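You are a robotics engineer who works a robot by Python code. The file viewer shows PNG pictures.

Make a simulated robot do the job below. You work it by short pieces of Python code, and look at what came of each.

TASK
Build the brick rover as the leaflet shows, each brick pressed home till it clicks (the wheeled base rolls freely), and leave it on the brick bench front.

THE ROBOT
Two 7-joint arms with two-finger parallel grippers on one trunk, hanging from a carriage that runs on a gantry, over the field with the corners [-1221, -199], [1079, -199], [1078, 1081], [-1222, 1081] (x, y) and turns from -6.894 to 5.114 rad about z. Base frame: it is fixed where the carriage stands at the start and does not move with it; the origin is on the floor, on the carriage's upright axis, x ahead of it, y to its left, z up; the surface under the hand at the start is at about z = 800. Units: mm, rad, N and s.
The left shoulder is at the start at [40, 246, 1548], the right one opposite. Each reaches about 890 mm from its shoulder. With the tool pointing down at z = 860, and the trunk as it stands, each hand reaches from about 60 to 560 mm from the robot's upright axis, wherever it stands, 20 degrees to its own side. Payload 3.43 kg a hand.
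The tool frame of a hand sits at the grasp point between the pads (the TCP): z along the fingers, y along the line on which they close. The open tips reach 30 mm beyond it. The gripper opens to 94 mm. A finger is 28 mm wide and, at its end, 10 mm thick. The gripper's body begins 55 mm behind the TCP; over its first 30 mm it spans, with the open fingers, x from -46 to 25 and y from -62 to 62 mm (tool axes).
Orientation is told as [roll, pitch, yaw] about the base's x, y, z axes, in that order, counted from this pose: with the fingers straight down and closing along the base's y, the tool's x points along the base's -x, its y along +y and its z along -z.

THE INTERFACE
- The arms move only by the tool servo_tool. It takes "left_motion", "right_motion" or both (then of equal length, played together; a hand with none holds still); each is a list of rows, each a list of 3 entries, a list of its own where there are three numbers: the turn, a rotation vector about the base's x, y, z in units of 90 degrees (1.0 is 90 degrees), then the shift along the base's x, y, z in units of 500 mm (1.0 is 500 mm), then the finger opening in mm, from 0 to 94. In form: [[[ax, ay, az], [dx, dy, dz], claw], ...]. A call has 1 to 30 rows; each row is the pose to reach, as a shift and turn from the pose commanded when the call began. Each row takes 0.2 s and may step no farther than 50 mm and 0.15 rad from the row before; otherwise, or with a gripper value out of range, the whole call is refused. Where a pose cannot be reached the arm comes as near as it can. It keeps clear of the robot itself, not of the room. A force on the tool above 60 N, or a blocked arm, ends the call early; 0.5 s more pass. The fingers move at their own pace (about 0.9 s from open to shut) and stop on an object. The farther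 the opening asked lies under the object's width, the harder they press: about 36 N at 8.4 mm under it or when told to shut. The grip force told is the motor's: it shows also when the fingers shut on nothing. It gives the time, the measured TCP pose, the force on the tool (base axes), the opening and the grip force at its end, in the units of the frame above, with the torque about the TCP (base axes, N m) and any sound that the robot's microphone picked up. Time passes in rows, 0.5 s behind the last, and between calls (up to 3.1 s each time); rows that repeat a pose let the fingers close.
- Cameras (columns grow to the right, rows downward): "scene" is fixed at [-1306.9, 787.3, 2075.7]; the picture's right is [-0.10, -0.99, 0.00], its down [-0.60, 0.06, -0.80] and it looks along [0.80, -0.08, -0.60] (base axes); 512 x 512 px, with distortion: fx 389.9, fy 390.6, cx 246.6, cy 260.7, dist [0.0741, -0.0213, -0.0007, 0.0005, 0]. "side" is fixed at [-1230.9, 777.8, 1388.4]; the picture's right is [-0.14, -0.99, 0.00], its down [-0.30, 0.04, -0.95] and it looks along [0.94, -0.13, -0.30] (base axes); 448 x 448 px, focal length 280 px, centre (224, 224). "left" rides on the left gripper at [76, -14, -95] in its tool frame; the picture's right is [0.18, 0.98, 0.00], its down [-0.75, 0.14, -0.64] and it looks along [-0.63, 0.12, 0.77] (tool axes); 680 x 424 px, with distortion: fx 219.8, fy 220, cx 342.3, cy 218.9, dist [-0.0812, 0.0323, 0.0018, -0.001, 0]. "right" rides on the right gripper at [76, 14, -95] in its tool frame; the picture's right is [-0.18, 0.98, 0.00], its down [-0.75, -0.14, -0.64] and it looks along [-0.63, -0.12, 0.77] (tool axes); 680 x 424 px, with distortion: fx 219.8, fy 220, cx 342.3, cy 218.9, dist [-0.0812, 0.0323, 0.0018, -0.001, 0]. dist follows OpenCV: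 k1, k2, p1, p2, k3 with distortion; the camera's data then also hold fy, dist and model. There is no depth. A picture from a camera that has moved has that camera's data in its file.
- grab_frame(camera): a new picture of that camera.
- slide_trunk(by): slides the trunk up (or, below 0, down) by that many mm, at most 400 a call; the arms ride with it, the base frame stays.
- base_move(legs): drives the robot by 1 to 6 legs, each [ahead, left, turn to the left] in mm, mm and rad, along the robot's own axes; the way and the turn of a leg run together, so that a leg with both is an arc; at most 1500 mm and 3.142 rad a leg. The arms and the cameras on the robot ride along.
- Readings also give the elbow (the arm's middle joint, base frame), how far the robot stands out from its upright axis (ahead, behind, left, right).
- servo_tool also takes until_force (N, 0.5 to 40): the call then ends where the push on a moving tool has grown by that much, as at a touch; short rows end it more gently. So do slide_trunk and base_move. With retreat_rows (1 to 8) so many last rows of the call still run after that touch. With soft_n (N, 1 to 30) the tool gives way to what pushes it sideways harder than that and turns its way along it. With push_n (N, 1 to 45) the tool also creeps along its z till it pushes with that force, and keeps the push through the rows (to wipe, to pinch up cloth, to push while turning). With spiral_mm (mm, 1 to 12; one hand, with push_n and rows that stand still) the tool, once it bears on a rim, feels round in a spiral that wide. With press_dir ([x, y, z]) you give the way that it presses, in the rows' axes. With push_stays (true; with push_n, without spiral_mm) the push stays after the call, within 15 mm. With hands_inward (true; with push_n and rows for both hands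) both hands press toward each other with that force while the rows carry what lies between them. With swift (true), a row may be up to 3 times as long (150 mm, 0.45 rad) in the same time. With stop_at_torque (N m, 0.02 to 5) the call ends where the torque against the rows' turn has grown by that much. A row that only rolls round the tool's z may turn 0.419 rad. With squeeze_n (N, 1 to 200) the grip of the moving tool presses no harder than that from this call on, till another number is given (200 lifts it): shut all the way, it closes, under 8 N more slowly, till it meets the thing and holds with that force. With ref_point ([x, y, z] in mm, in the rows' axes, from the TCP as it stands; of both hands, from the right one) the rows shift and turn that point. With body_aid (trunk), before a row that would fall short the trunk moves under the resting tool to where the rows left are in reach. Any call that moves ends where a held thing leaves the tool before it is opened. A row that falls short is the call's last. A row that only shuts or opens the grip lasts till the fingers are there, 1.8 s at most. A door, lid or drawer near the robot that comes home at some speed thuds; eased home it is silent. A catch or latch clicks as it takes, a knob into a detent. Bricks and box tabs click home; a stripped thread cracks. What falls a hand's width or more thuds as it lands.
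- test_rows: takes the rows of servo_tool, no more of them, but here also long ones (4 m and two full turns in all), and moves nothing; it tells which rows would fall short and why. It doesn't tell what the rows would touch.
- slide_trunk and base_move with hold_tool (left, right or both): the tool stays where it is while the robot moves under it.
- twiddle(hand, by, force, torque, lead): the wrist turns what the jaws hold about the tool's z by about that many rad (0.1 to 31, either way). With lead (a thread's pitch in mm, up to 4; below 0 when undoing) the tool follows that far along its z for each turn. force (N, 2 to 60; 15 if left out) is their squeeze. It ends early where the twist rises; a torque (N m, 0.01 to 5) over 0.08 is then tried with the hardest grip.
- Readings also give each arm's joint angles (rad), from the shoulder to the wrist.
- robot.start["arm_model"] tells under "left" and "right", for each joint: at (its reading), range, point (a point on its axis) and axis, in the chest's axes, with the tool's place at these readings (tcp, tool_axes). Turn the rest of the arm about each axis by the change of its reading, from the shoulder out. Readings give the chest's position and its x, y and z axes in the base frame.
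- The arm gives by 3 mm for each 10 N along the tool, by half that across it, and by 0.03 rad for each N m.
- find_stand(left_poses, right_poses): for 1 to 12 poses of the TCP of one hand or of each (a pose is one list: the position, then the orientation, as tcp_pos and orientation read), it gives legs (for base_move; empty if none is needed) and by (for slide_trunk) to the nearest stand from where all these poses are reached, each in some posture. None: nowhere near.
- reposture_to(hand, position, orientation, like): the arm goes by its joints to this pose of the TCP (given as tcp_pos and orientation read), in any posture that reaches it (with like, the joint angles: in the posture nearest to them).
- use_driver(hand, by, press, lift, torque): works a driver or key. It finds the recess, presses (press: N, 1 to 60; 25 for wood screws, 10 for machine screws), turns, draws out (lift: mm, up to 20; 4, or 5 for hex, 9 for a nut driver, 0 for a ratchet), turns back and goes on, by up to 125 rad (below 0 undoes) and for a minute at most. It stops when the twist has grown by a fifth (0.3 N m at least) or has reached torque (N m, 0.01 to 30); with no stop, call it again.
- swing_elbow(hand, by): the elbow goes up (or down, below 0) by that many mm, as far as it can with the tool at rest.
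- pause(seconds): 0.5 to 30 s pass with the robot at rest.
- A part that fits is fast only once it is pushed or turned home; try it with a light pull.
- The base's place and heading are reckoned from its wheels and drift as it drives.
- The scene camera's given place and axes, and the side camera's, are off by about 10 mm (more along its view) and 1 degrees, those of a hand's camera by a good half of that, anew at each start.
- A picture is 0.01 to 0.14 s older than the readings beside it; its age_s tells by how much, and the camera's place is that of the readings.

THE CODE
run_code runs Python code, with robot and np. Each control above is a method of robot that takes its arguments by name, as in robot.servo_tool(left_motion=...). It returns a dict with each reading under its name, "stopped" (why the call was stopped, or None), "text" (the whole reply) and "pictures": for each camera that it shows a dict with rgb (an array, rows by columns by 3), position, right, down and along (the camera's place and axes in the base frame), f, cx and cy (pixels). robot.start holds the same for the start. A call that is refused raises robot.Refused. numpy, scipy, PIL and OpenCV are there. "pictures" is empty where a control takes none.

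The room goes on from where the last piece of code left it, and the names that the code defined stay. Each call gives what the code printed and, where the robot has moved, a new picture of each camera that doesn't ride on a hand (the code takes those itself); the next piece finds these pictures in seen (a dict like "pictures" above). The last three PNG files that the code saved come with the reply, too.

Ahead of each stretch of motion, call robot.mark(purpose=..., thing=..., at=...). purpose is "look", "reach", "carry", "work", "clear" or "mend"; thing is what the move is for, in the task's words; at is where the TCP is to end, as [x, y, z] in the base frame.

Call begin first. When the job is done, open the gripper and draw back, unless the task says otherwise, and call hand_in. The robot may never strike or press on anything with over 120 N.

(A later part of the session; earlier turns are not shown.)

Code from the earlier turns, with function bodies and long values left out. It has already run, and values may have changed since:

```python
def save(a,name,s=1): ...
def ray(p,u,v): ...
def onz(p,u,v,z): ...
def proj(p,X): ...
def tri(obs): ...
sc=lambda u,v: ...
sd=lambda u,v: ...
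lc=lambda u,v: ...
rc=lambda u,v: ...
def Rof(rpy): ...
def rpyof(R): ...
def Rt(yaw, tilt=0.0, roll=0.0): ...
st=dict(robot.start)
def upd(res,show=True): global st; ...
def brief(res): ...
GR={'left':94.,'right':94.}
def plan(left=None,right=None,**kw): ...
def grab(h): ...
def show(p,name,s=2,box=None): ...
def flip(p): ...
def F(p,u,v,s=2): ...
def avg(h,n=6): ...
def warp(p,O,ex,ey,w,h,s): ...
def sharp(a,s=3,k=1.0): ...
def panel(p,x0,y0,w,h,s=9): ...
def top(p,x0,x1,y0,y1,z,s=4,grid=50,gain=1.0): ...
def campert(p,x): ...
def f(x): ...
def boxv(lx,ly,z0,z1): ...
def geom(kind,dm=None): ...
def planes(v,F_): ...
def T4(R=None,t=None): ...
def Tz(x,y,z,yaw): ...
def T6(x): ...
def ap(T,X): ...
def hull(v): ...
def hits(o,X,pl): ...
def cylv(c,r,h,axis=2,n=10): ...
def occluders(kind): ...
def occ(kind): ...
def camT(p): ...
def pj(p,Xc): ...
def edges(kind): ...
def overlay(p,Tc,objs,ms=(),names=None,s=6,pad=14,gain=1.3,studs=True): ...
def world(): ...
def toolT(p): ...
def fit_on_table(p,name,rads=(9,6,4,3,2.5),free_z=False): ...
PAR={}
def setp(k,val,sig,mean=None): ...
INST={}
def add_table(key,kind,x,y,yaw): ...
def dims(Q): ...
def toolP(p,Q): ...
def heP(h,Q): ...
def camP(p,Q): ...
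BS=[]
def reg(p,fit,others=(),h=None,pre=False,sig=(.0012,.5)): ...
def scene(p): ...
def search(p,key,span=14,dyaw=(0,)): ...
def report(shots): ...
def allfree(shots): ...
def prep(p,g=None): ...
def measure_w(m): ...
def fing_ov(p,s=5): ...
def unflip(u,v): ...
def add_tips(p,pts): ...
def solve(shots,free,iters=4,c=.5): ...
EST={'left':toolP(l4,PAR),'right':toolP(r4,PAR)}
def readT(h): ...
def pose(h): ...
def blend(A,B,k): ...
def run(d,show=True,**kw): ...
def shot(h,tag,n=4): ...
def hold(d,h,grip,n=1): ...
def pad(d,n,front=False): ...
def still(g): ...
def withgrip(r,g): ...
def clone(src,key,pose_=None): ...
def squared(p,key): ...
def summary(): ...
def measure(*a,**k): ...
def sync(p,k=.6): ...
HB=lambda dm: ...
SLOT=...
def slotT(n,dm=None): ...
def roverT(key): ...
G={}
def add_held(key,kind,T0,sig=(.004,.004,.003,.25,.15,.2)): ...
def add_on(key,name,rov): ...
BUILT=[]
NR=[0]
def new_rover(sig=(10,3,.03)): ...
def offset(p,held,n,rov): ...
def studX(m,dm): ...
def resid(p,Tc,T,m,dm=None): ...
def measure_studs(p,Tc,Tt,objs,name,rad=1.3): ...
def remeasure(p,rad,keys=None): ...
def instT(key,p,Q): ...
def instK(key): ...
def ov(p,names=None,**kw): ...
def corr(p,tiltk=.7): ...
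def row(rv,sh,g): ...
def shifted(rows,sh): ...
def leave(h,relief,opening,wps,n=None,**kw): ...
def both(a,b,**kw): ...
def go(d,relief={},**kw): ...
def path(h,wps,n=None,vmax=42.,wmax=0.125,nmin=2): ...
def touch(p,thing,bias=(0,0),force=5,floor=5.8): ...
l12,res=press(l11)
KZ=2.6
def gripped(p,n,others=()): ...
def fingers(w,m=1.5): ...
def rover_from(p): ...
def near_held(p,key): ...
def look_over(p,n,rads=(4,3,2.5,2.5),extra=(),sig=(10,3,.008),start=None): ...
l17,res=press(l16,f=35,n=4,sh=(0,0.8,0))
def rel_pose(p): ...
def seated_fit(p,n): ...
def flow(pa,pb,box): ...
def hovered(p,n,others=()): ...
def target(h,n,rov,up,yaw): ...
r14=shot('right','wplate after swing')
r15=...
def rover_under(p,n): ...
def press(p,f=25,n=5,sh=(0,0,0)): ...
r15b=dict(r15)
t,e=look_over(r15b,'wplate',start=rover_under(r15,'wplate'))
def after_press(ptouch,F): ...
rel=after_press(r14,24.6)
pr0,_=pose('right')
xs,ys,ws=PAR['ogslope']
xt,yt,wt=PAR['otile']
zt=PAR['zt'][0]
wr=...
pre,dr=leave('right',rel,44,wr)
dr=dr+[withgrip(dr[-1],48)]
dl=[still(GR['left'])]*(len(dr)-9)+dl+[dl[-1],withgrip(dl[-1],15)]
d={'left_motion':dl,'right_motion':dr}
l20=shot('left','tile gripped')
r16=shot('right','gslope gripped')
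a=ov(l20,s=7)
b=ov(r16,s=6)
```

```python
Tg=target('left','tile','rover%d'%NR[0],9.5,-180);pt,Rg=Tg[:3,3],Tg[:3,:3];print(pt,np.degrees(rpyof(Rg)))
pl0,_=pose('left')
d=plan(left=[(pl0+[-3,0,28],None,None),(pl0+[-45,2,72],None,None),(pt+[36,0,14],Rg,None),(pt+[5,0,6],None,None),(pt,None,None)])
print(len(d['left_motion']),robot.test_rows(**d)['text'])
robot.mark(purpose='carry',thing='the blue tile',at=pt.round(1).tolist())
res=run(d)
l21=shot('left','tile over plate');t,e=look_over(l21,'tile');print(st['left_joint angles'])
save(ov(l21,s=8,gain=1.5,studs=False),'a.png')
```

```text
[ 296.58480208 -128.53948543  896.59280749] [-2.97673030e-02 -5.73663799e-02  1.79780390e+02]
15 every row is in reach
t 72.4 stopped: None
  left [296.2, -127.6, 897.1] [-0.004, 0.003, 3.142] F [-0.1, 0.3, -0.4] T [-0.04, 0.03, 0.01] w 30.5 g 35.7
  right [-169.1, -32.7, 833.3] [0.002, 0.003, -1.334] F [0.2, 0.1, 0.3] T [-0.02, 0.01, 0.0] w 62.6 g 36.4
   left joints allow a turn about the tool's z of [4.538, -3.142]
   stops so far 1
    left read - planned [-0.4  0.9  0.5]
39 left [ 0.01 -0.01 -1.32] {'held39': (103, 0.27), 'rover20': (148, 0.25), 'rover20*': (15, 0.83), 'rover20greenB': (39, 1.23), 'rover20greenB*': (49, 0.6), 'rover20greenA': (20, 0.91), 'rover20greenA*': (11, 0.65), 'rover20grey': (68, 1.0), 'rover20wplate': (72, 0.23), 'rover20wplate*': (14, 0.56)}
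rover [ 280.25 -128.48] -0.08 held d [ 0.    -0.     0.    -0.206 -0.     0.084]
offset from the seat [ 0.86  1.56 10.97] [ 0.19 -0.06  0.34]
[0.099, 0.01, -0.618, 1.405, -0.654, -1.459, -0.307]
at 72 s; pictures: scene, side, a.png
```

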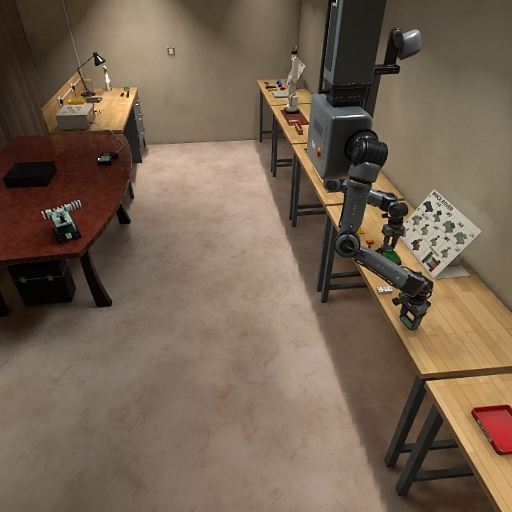

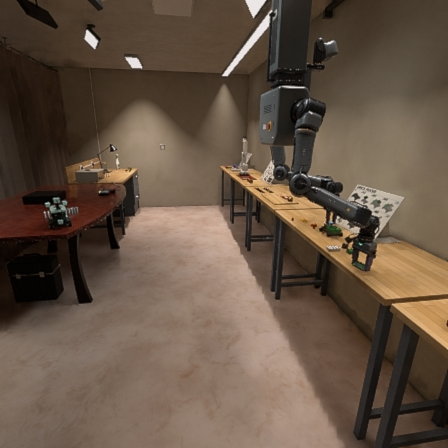

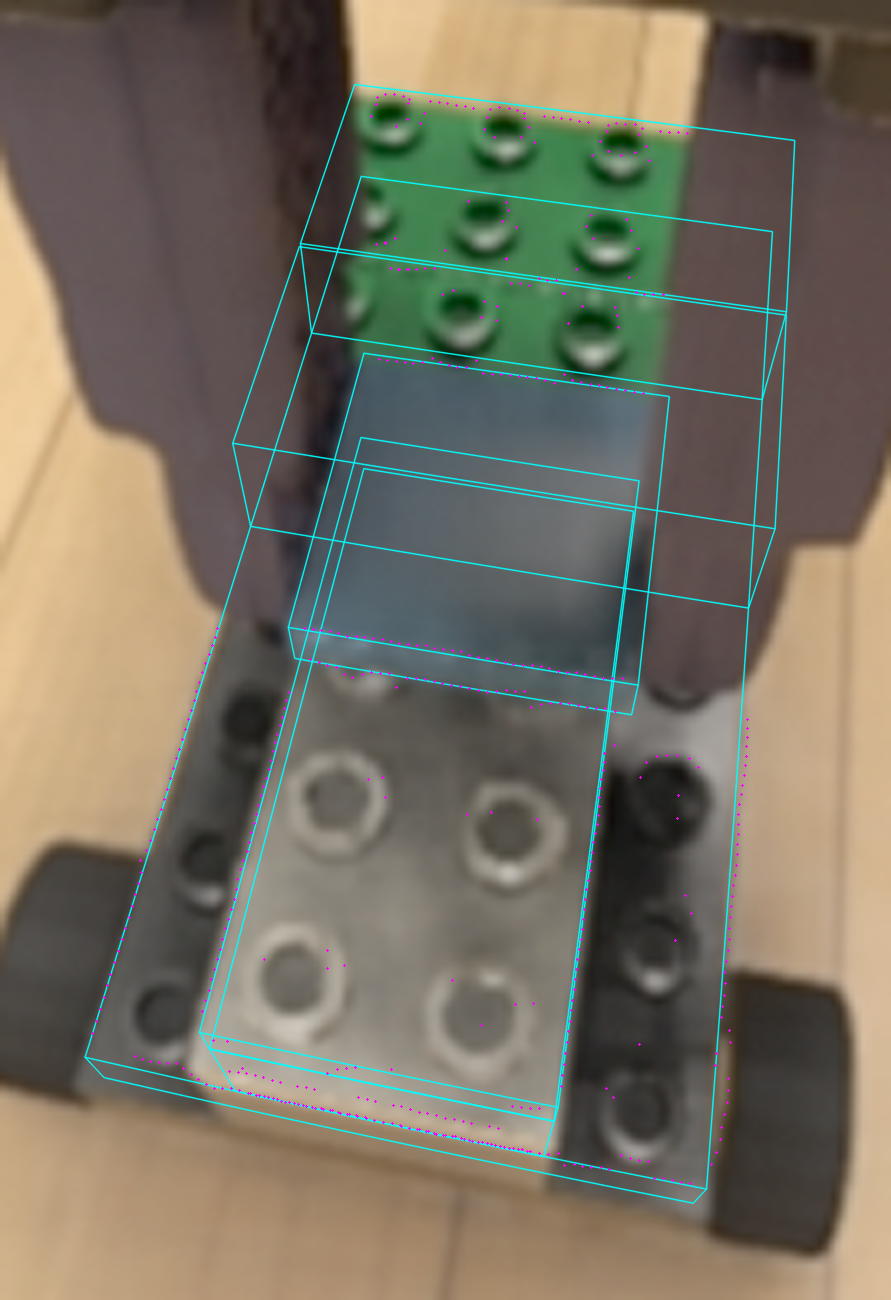

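```python
def score(p,keys):
    s_=0
    for k,m in p['ms'].items():
        if m is not None and k.rstrip('*') in keys:
            r=resid(p,camP(p,PAR),instT(k,p,PAR),m);s_+=(m['w']*np.exp(-.5*(r/.35)**2)).sum()*(1.5 if m.get('stud') else 1)
    return s_
def look_over(p,n,extra=(),sig=(10,3,.008),start=None,span=(0,-2,2,-4,4,-6,6)):
    h=p['h'];rov,keys=new_rover(sig);held='held%d'%len(BS);add_held(held,INST[n]['kind'],G[h])
    if start is not None:PAR['o'+rov][:]=start
    reg(p,[held]+keys+list(extra));p['rov']=rov;p['held']=held;p['name']=n
    for k in keys:INST[k]['hide']=near_held(p,k)
    fr=['s%d'%p['id'],'o'+rov,'o'+held];x0={k:PAR[k].copy() for k in fr};out=[]
    for dx in span:
        for k in fr:PAR[k][:]=x0[k]
        PAR['o'+rov][0]+=dx
        for rad in(3.5,2.5,2.5):remeasure(p,rad);solve([p],fr,2)
        out.append((score(p,keys),{k:PAR[k].copy() for k in fr}))
    print('starts',[(round(s_),round(x['o'+rov][0],1)) for s_,x in out])
    best=max(out,key=lambda o:o[0])[1]
    for k in fr:PAR[k][:]=best[k]
    for rad in(2.5,2.0):remeasure(p,rad);solve([p],fr,3)
    report([p]);t,e=offset(p,held,n,rov)
    print('rover',PAR['o'+rov][:2].round(2),np.degrees(PAR['o'+rov][2]).round(2),'held d',PAR['o'+held].round(3))
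    print('offset from the seat',t.round(2),e.round(2));return t,e
l21b=dict(l21);t,e=look_over(l21b,'tile')
save(ov(l21b,s=8,gain=1.5,studs=False),'a.png')
```

```text
starts [(176, np.float64(280.3)), (144, np.float64(279.0)), (336, np.float64(283.4)), (137, np.float64(276.1)), (338, np.float64(283.4)), (128, np.float64(274.7)), (223, np.float64(284.4))]
40 left [-0.01 -0.   -0.14] {'held40': (103, 0.27), 'rover21': (157, 0.21), 'rover21*': (31, 0.33), 'rover21greenB': (40, 0.18), 'rover21greenB*': (89, 0.25), 'rover21greenA': (21, 0.52), 'rover21greenA*': (36, 0.21), 'rover21grey': (72, 0.06), 'rover21wplate': (81, 0.13), 'rover21wplate*': (75, 0.19)}
rover [ 283.38 -128.47] -0.03 held d [ 0.    -0.     0.    -0.206 -0.     0.084]
offset from the seat [-2.19  1.49  9.79] [ 0.13 -0.2   0.28]
at 72 s; pictures: a.png
```

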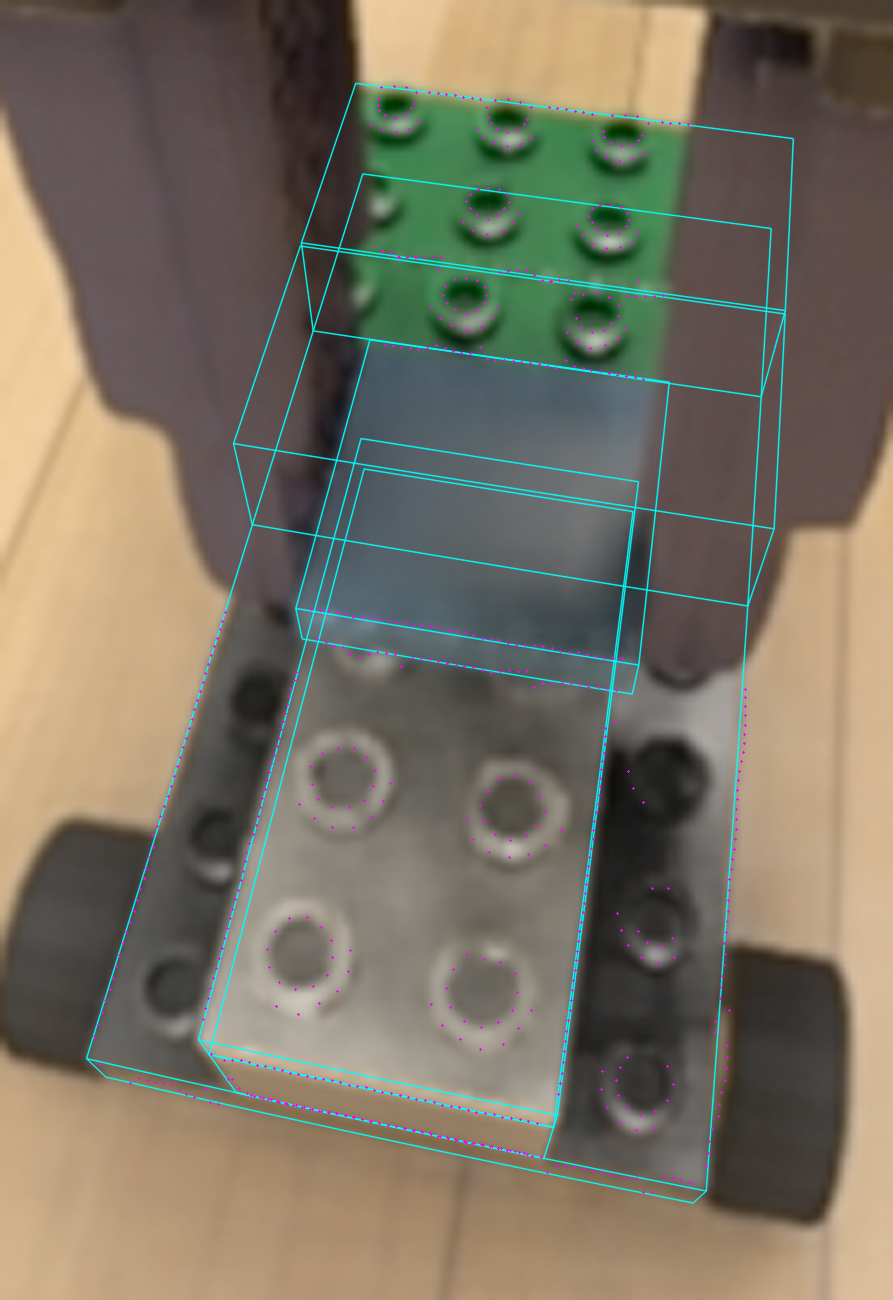

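```python
l22,t,e=touch(l21b,'the blue tile')
save(ov(l22,s=8,gain=1.5,studs=False),'a.png')
```

```text
t 73.9 stopped: stopped in row 5 (left hand): the force on the tool changed by as much as was asked; the commanded pose now lies on the row's line, as far along as the tool got
  left [297.4, -130.1, 890.0] [-0.003, 0.001, 3.133] F [-0.9, 1.1, 0.7] T [0.05, 0.0, 0.01] w 30.5 g 36.0
  right [-169.1, -32.6, 833.3] [0.002, 0.003, -1.334] F [1.0, -0.4, -0.3] T [-0.02, 0.01, 0.01] w 62.6 g 36.3
   left joints allow a turn about the tool's z of [4.538, -2.967]
   stops so far 1
   stopped in row 5 (left hand) the force on the tool changed by as much as was asked; the commanded pose now lies on the row's line, as far along as the tool got
    left read - planned [-1.3 -1.4  4.6]
starts [(304, np.float64(282.8)), (178, np.float64(282.5)), (192, np.float64(283.7)), (163, np.float64(279.4)), (141, np.float64(286.6)), (153, np.float64(277.6)), (161, np.float64(289.8))]
41 left [ 0.   -0.03  0.05] {'held41': (98, 0.49), 'rover22': (144, 0.22), 'rover22*': (31, 0.28), 'rover22greenB': (20, 0.48), 'rover22greenB*': (81, 0.28), 'rover22greenA': (19, 0.45), 'rover22greenA*': (36, 0.22), 'rover22grey': (75, 0.07), 'rover22wplate': (70, 0.09), 'rover22wplate*': (73, 0.26)}
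rover [ 282.77 -129.42] -0.13 held d [ 0.001 -0.001  0.001 -0.068  0.011 -0.046]
offset from the seat [0.03 0.02 3.07] [ 0.14 -0.19 -0.16]
at 74 s; pictures: scene, side, a.png
```

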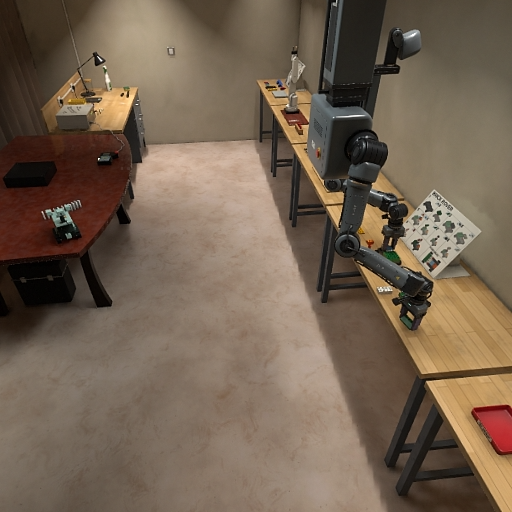

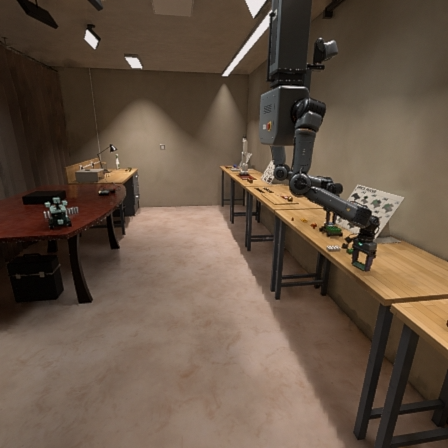

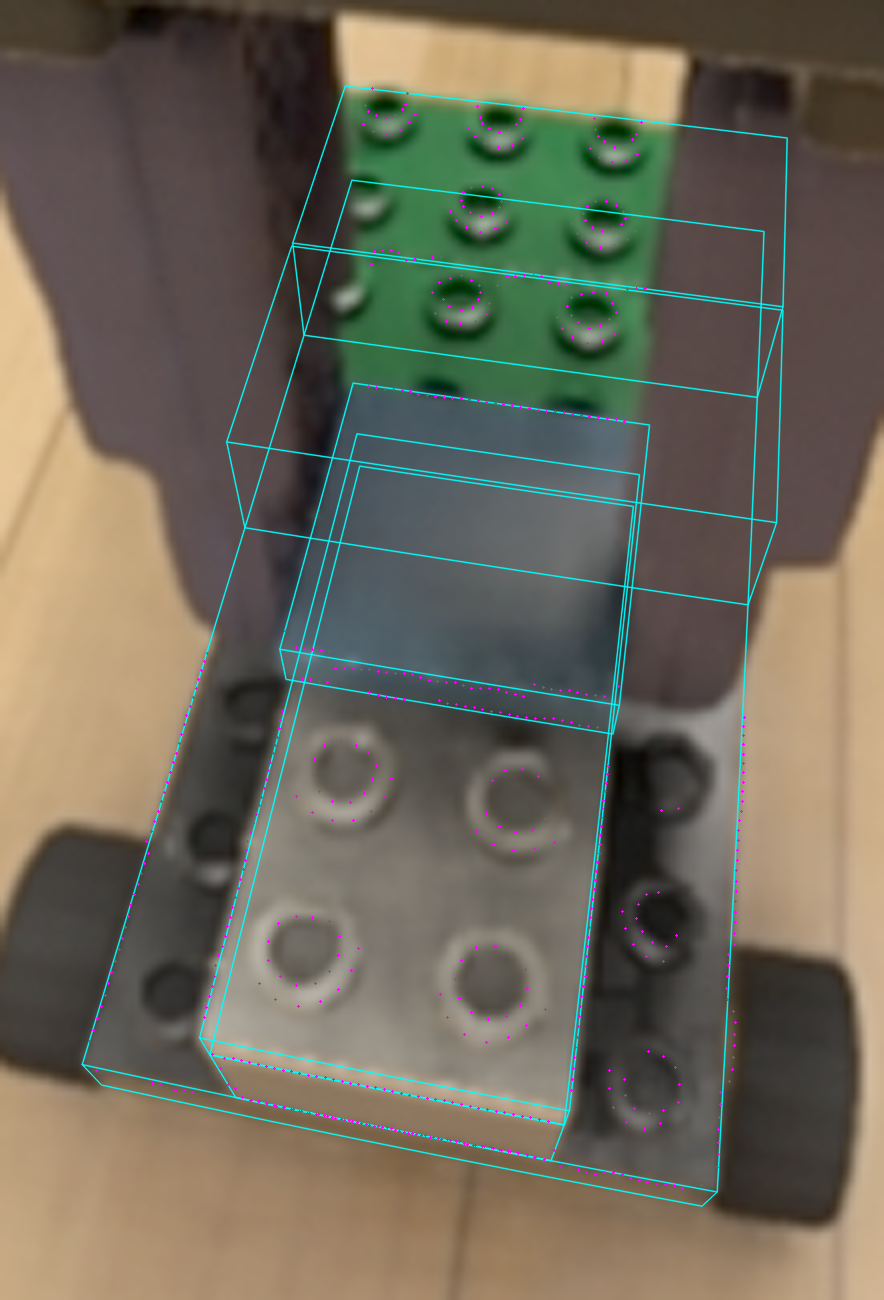

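```python
l23,res=press(l22,f=20)
save(ov(l23,s=8,gain=1.5,studs=False),'a.png')
```

```text
t 75.0 stopped: None
  left [297.1, -129.1, 887.2] [-0.001, 0.002, 3.133] F [-1.1, 7.7, 19.8] T [0.3, -0.12, 0.08] w 30.5 g 35.8
  right [-169.2, -32.5, 833.3] [0.002, 0.003, -1.334] F [0.8, 0.1, 0.8] T [0.02, -0.02, -0.05] w 62.6 g 35.8
   left_mean force [0.1, 5.49, 15.27]
   right_mean force [-0.08, 0.15, 0.6]
   left joints allow a turn about the tool's z of [4.538, -2.793]
   heard click
   stops so far 1
    left read - planned [-0.3  1.  -2.8]
starts [(277, np.float64(282.0)), (120, np.float64(279.7)), (165, np.float64(283.1)), (160, np.float64(278.6)), (138, np.float64(285.9)), (154, np.float64(276.8)), (155, np.float64(288.3))]
42 left [0.   0.02 0.08] {'held42': (100, 0.36), 'rover23': (150, 0.19), 'rover23*': (32, 0.27), 'rover23greenB': (18, 0.48), 'rover23greenB*': (38, 0.2), 'rover23greenA': (18, 0.32), 'rover23greenA*': (36, 0.19), 'rover23grey': (78, 0.06), 'rover23wplate': (70, 0.12), 'rover23wplate*': (63, 0.34)}
rover [ 281.99 -128.84] -0.14 held d [ 0.001  0.001  0.001 -0.046  0.001  0.021]
offset from the seat [ 0.08 -0.06  0.15] [-0.01 -0.05 -0.12]
at 75 s; pictures: scene, side, a.png
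```

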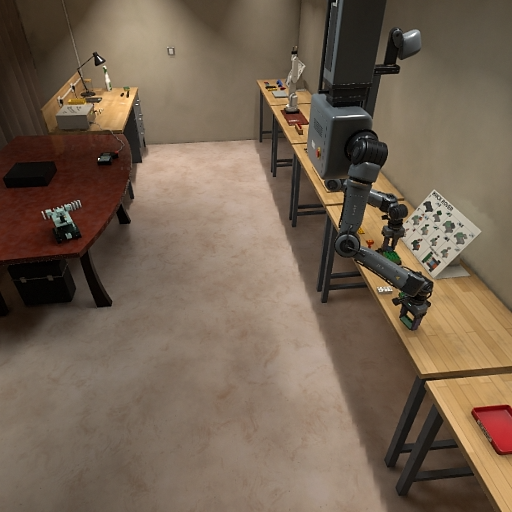

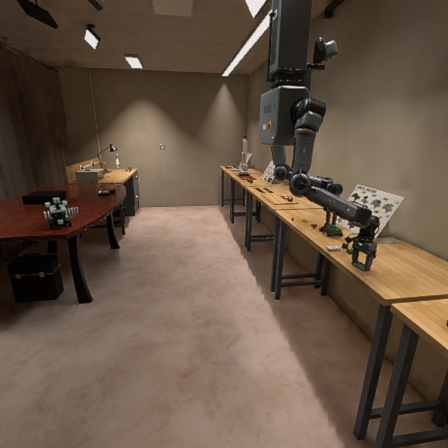

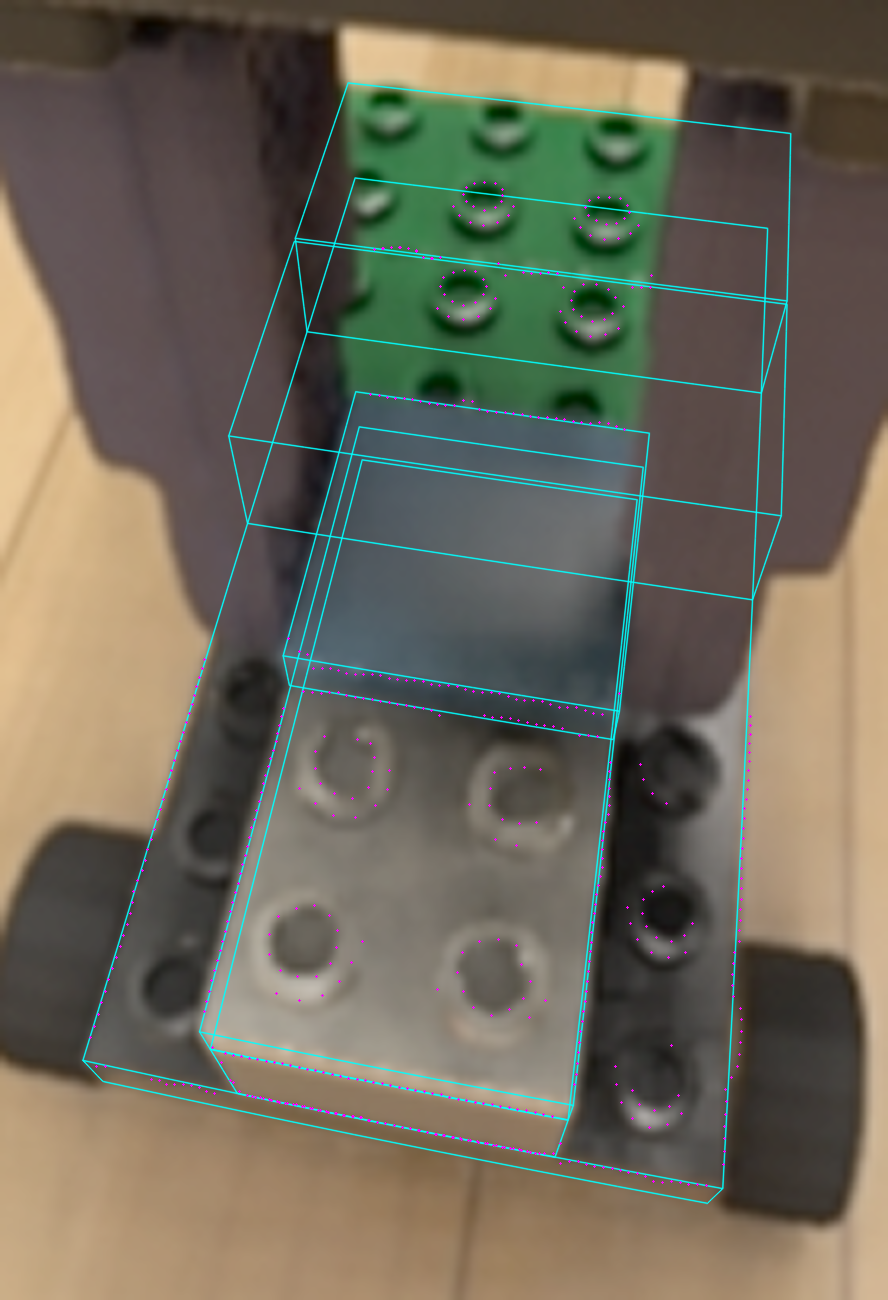

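```python
BUILT.append('tile')
rel=after_press(l22,19.6)
pl0,_=pose('left');xo,yo,wo=PAR['oorange']
wl=[(pl0+[0,0,14],None,44),(pl0+[30,6,20],None,46),([xo-14,yo-3,884],Rt(wo-np.pi),48),([xo+.5,yo,864],None,48),([xo+.5,yo,zt+37.5],None,48)]
pre,dl=leave('left',rel,44,wl,vmax=32)
dl=pre+dl;dl=dl+[withgrip(dl[-1],15)]
d={'left_motion':dl}
print(len(dl),robot.test_rows(**d)['text'])
robot.mark(purpose='reach',thing='the orange slope',at=[round(xo,1),round(yo,1),round(zt+37.5,1)])
res=go(d,{'left':rel})
l24=shot('left','orange gripped');gripped(l24,'orange')
save(flip(l24),'l.png',2);save(ov(l24,s=8),'a.png')
```

```text
12 every row is in reach
t 78.6 stopped: None
  left [443.0, -94.0, 835.8] [0.0, -0.005, -3.108] F [0.3, -0.2, -0.1] T [0.04, -0.02, 0.0] w 30.5 g 36.4
  right [-169.1, -32.8, 833.3] [0.002, 0.003, -1.334] F [-0.1, 0.3, -0.3] T [-0.02, -0.03, 0.02] w 62.6 g 36.3
   left joints allow a turn about the tool's z of [4.363, -2.967]
   stops so far 1
    left read - planned [ 0.9 -0.9  0.3]
43 left [ 0.   -0.    0.08] {'orange_g': (114, 0.1), 'orange_g*': (24, 0.11)}
orange in the tool [-1.27 -0.   37.64] moved by [ 0.4  -1.15 -0.  ] [-0.   0.1]
at 79 s; pictures: scene, side, l.png, a.png
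```

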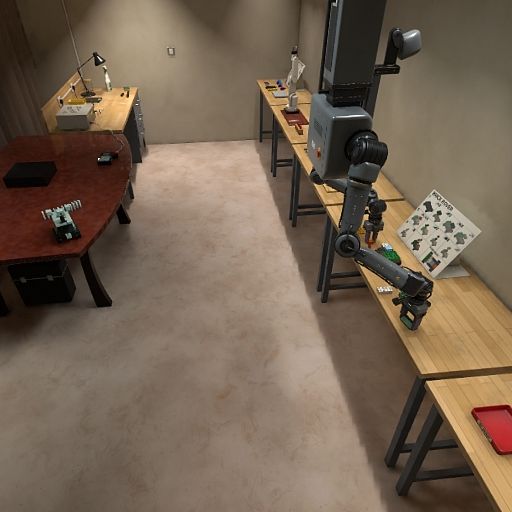

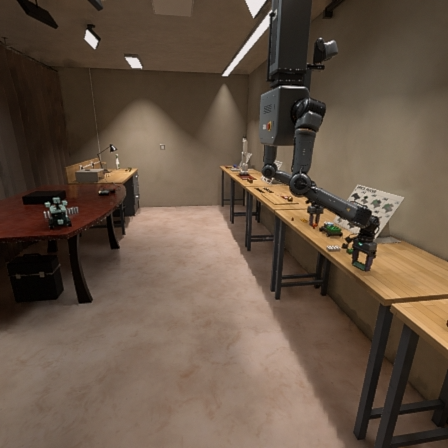

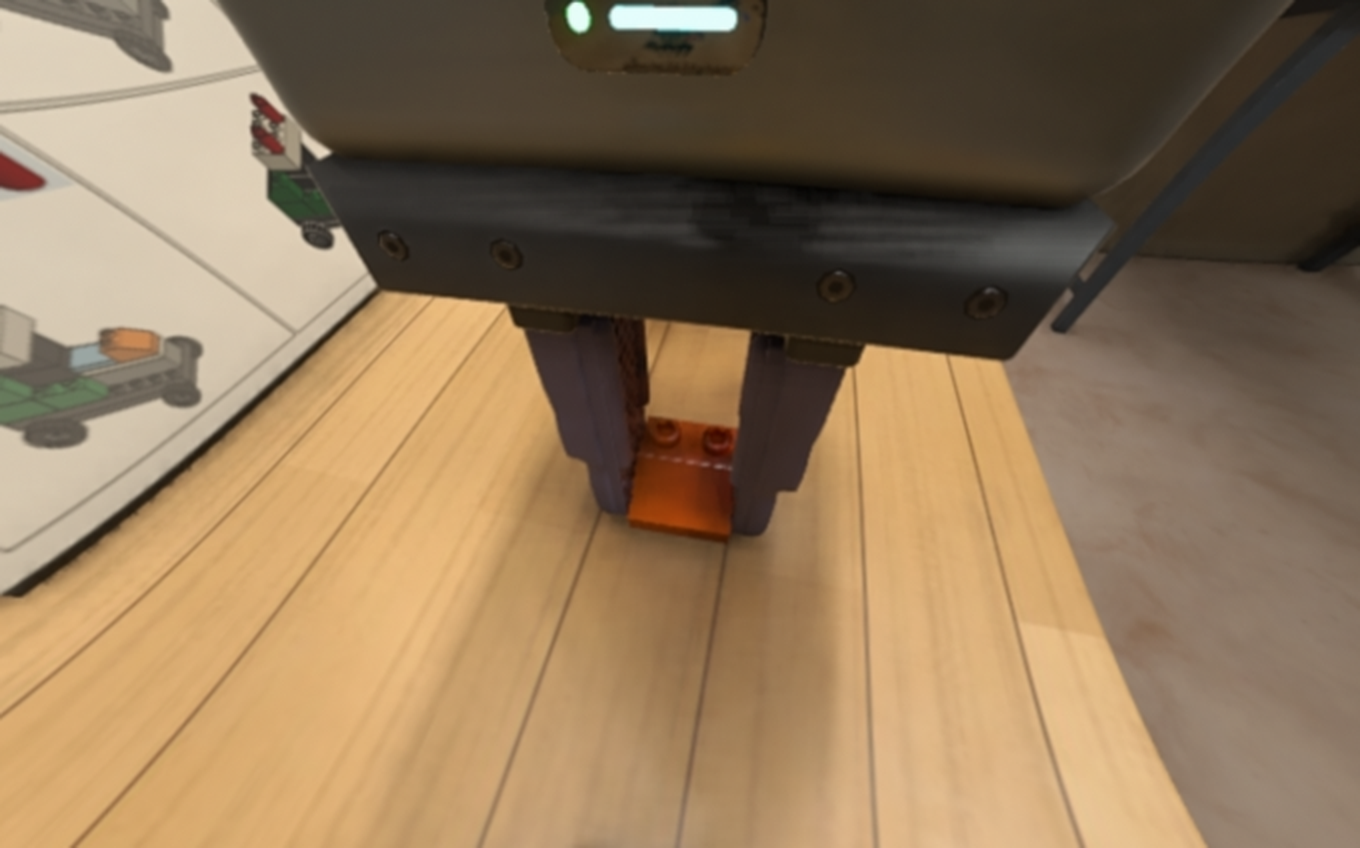

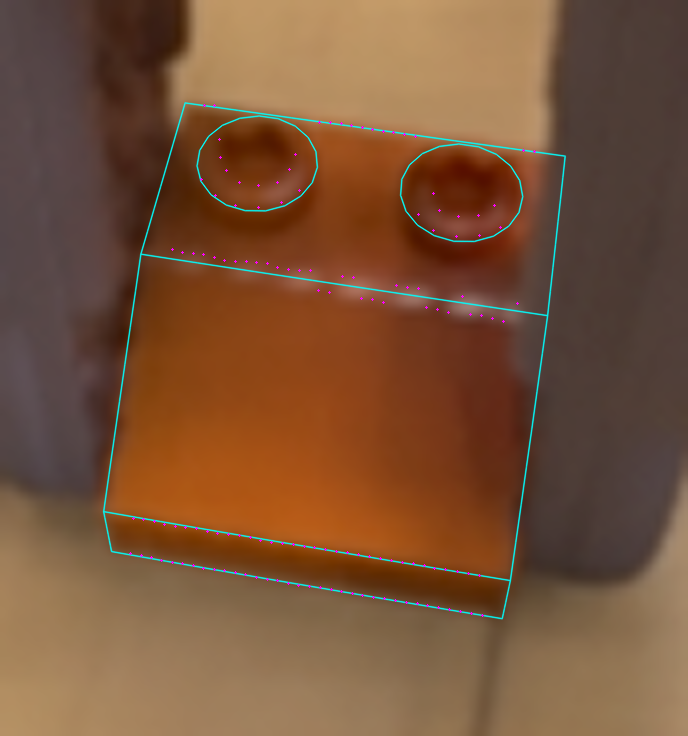

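```python
Tg=target('left','orange','rover%d'%NR[0],9.5,-180);pt,Rg=Tg[:3,3]+[3,0,0],Tg[:3,:3];print(pt,np.degrees(rpyof(Rg)))
pl0,_=pose('left')
d=plan(left=[(pl0+[-2,-1,30],None,None),(pl0+[-28,-10,72],None,None),(pt+[28,8,12],Rg,None),(pt+[5,1,5],None,None),(pt,None,None)],vmax=30)
print(len(d['left_motion']),robot.test_rows(**d)['text'])
robot.mark(purpose='carry',thing='the orange slope',at=pt.round(1).tolist())
res=run(d)
l25=shot('left','orange over plate');t,e=look_over(l25,'orange')
save(ov(l25,s=8,gain=1.5,studs=False),'a.png')
```

```text
[ 335.19563027 -129.48885692  902.53444164] [ 6.92857341e-02 -2.35029180e-01  1.79888000e+02]
8 every row is in reach
t 80.6 stopped: None
  left [335.6, -130.0, 903.4] [0.004, -0.006, 3.139] F [-0.3, -0.5, 0.0] T [-0.01, 0.01, 0.01] w 30.5 g 36.1
  right [-169.1, -32.7, 833.3] [0.002, 0.003, -1.334] F [0.3, 0.0, 0.4] T [0.02, 0.0, -0.01] w 62.6 g 36.1
   left joints allow a turn about the tool's z of [4.538, -3.84]
   stops so far 1
    left read - planned [ 0.4 -0.5  0.9]
starts [(78, np.float64(282.5)), (91, np.float64(277.8)), (191, np.float64(285.6)), (91, np.float64(277.8)), (191, np.float64(285.6)), (75, np.float64(274.4)), (46, np.float64(288.2))]
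44 left [-0.01  0.01 -0.24] {'held44': (114, 0.18), 'held44*': (20, 0.17), 'rover24': (83, 0.12), 'rover24*': (9, 0.31), 'rover24greenB': (16, 0.79), 'rover24greenA': (13, 0.79), 'rover24greenA*': (54, 0.24), 'rover24grey': (64, 0.07), 'rover24wplate': (62, 0.09), 'rover24tile': (30, 0.07)}
rover [ 285.62 -129.14] -0.02 held d [ 0.    -0.    -0.    -0.079 -0.013  0.057]
offset from the seat [ 0.89 -0.59 10.7 ] [-0.14  0.1  -0.21]
at 81 s; pictures: scene, side, a.png
```

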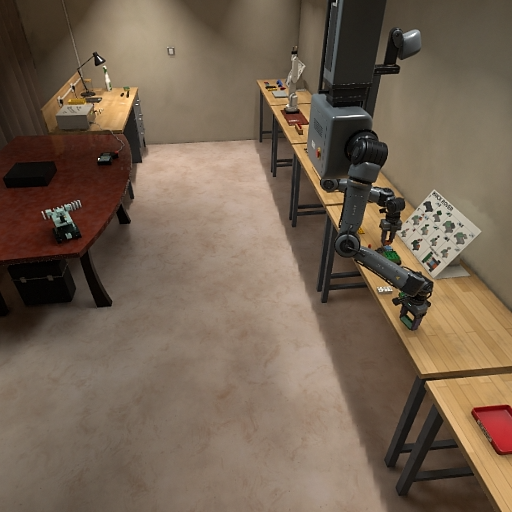

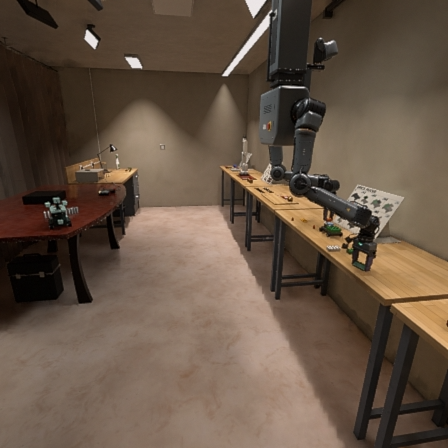

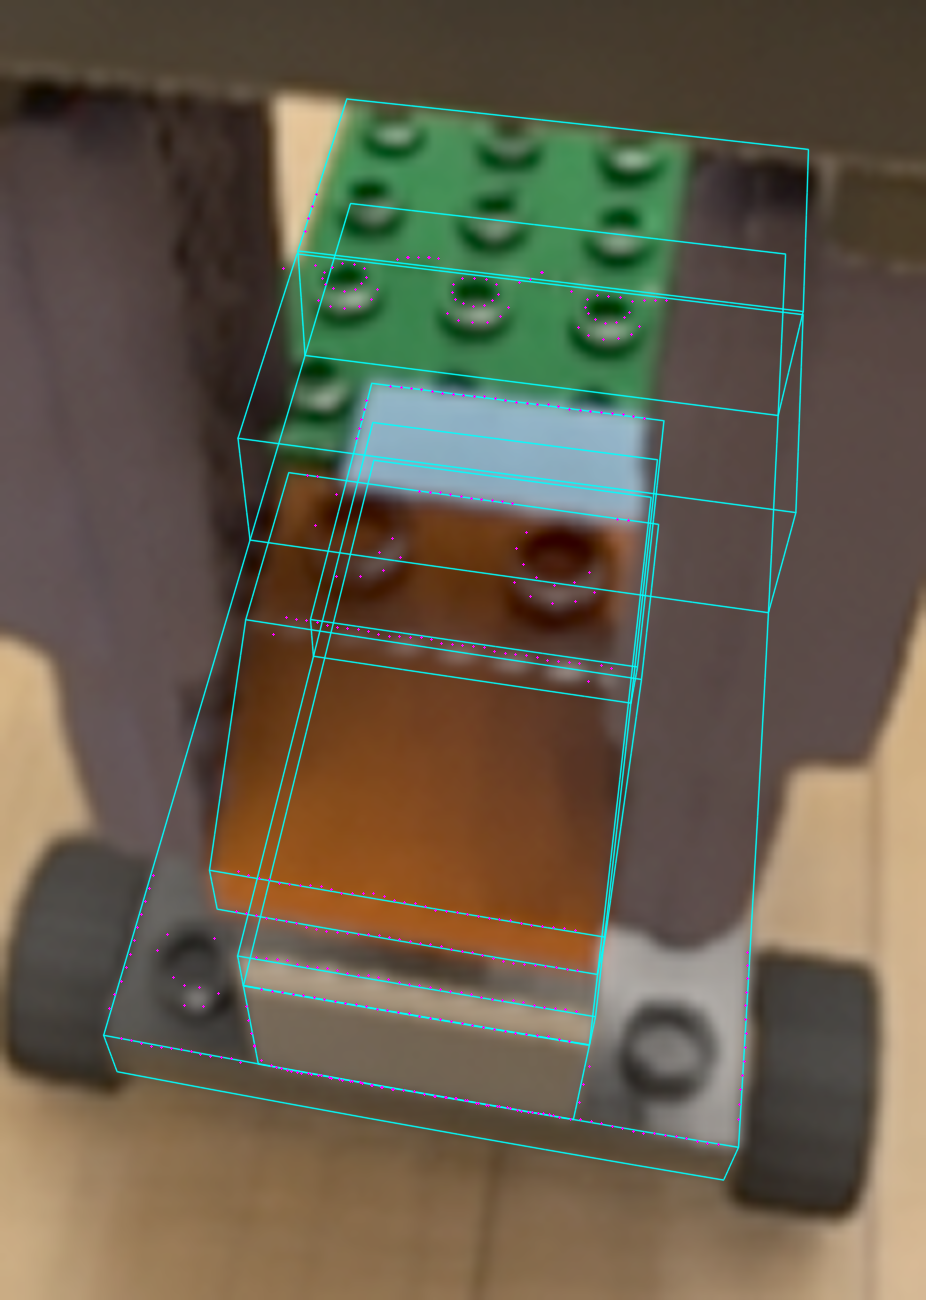

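```python
l26,t,e=touch(l25,'the orange slope',bias=(0.12,0),floor=7.5)
save(ov(l26,s=8,gain=1.5,studs=False),'a.png')
```

```text
t 82.4 stopped: stopped in row 6 (left hand): the force on the tool changed by as much as was asked; the commanded pose now lies on the row's line, as far along as the tool got
  left [333.2, -129.3, 895.6] [0.004, -0.006, 3.141] F [-0.1, -1.1, -0.6] T [-0.03, -0.02, 0.04] w 30.5 g 36.4
  right [-169.1, -32.8, 833.3] [0.002, 0.003, -1.334] F [-0.5, -0.4, -0.8] T [0.03, 0.02, 0.0] w 62.6 g 36.0
   left joints allow a turn about the tool's z of [4.538, -3.665]
   stops so far 1
   stopped in row 6 (left hand) the force on the tool changed by as much as was asked; the commanded pose now lies on the row's line, as far along as the tool got
    left read - planned [-2.1 -0.2  4.1]
starts [(185, np.float64(284.3)), (185, np.float64(284.3)), (56, np.float64(287.6)), (185, np.float64(284.3)), (91, np.float64(291.3)), (74, np.float64(276.0)), (91, np.float64(291.3))]
45 left [0.   0.   0.03] {'held45': (114, 0.48), 'held45*': (19, 0.19), 'rover25': (81, 0.12), 'rover25*': (11, 0.22), 'rover25greenB': (15, 0.79), 'rover25greenA': (15, 0.48), 'rover25greenA*': (54, 0.2), 'rover25grey': (68, 0.1), 'rover25wplate': (32, 0.06), 'rover25tile': (35, 0.07)}
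rover [ 284.33 -128.99] 0.07 held d [ 0.     0.     0.    -0.169  0.01  -0.012]
offset from the seat [-0.01 -0.15  3.25] [-0.17  0.18 -0.19]
at 83 s; pictures: scene, side, a.png
```

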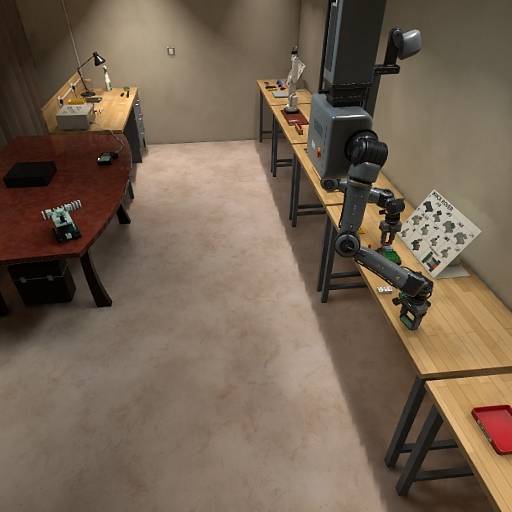

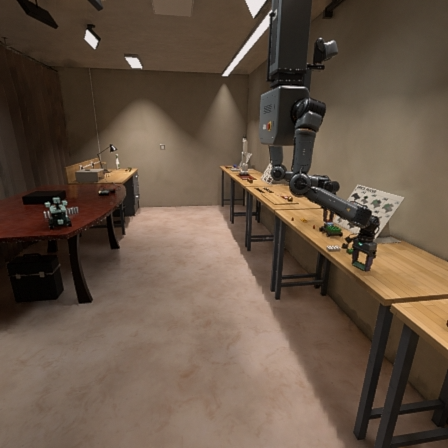

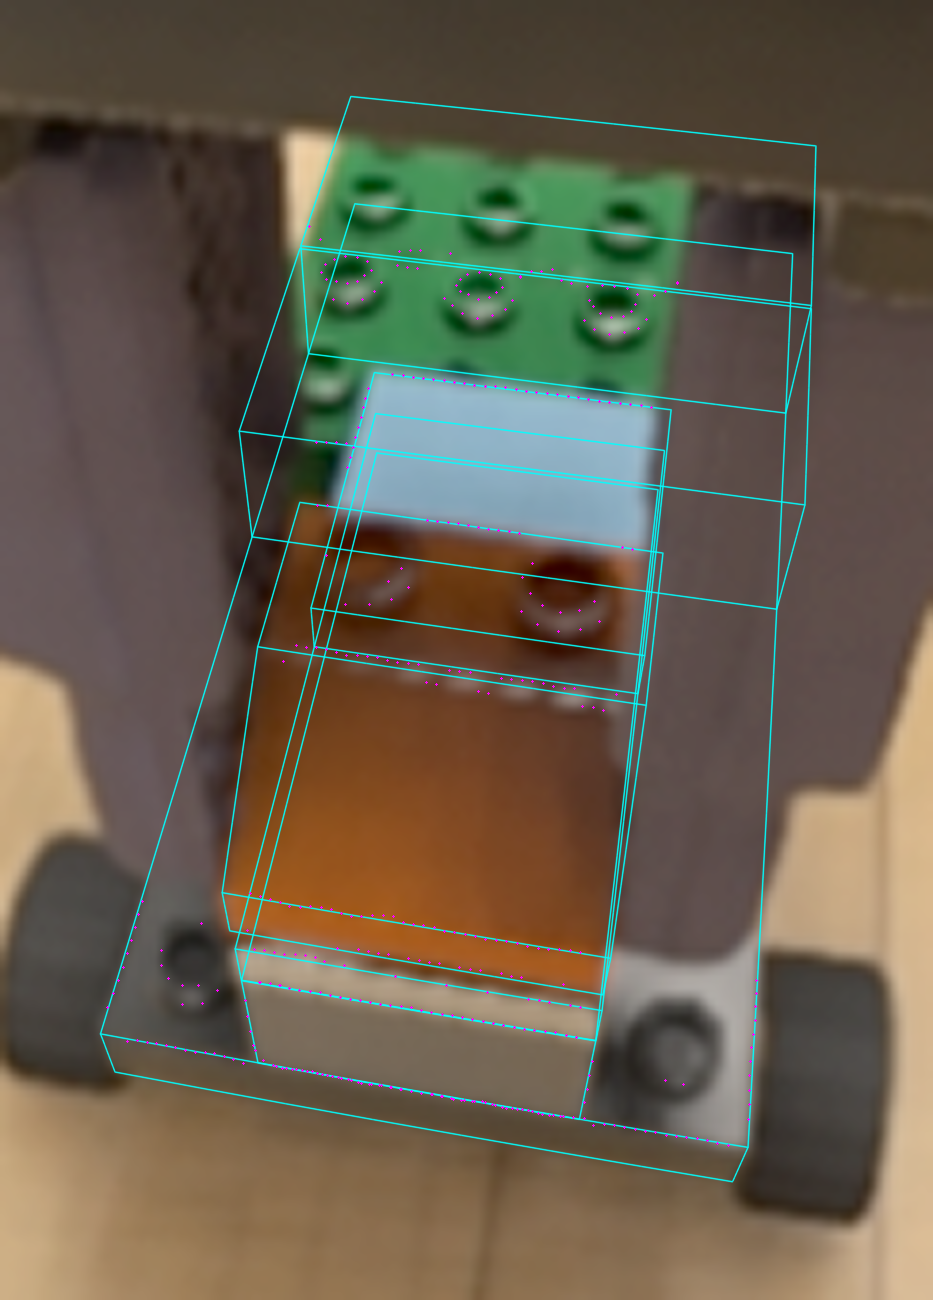

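```python
l27,res=press(l26,f=20)
save(ov(l27,s=8,gain=1.5,studs=False),'a.png')
```

```text
t 83.8 stopped: None
  left [332.4, -128.6, 893.1] [0.001, -0.008, 3.137] F [-0.2, 4.7, 20.8] T [0.25, -0.01, -0.02] w 30.5 g 36.1
  right [-169.1, -32.8, 833.3] [0.002, 0.003, -1.334] F [0.8, 0.6, 0.1] T [0.0, -0.03, 0.0] w 62.6 g 35.9
   left_mean force [-0.16, 3.77, 15.07]
   right_mean force [0.3, -0.09, 0.6]
   left joints allow a turn about the tool's z of [4.538, -3.316]
   heard click
   stops so far 1
    left read - planned [-0.8  0.7 -2.5]
starts [(175, np.float64(283.2)), (179, np.float64(283.2)), (175, np.float64(283.2)), (139, np.float64(283.2)), (64, np.float64(286.2)), (62, np.float64(274.4)), (91, np.float64(290.2))]
46 left [0.01 0.02 0.35] {'held46': (114, 0.23), 'held46*': (20, 0.25), 'rover26': (82, 0.1), 'rover26*': (15, 0.41), 'rover26greenB': (12, 0.78), 'rover26greenA': (14, 0.37), 'rover26greenA*': (55, 0.3), 'rover26grey': (67, 0.06), 'rover26wplate': (23, 0.07), 'rover26tile': (37, 0.06)}
rover [ 283.21 -128.24] -0.03 held d [-0.001 -0.    -0.    -0.282  0.023 -0.065]
offset from the seat [-0.23 -0.19 -0.16] [-0.03  0.18 -0.3 ]
at 84 s; pictures: scene, side, a.png
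```

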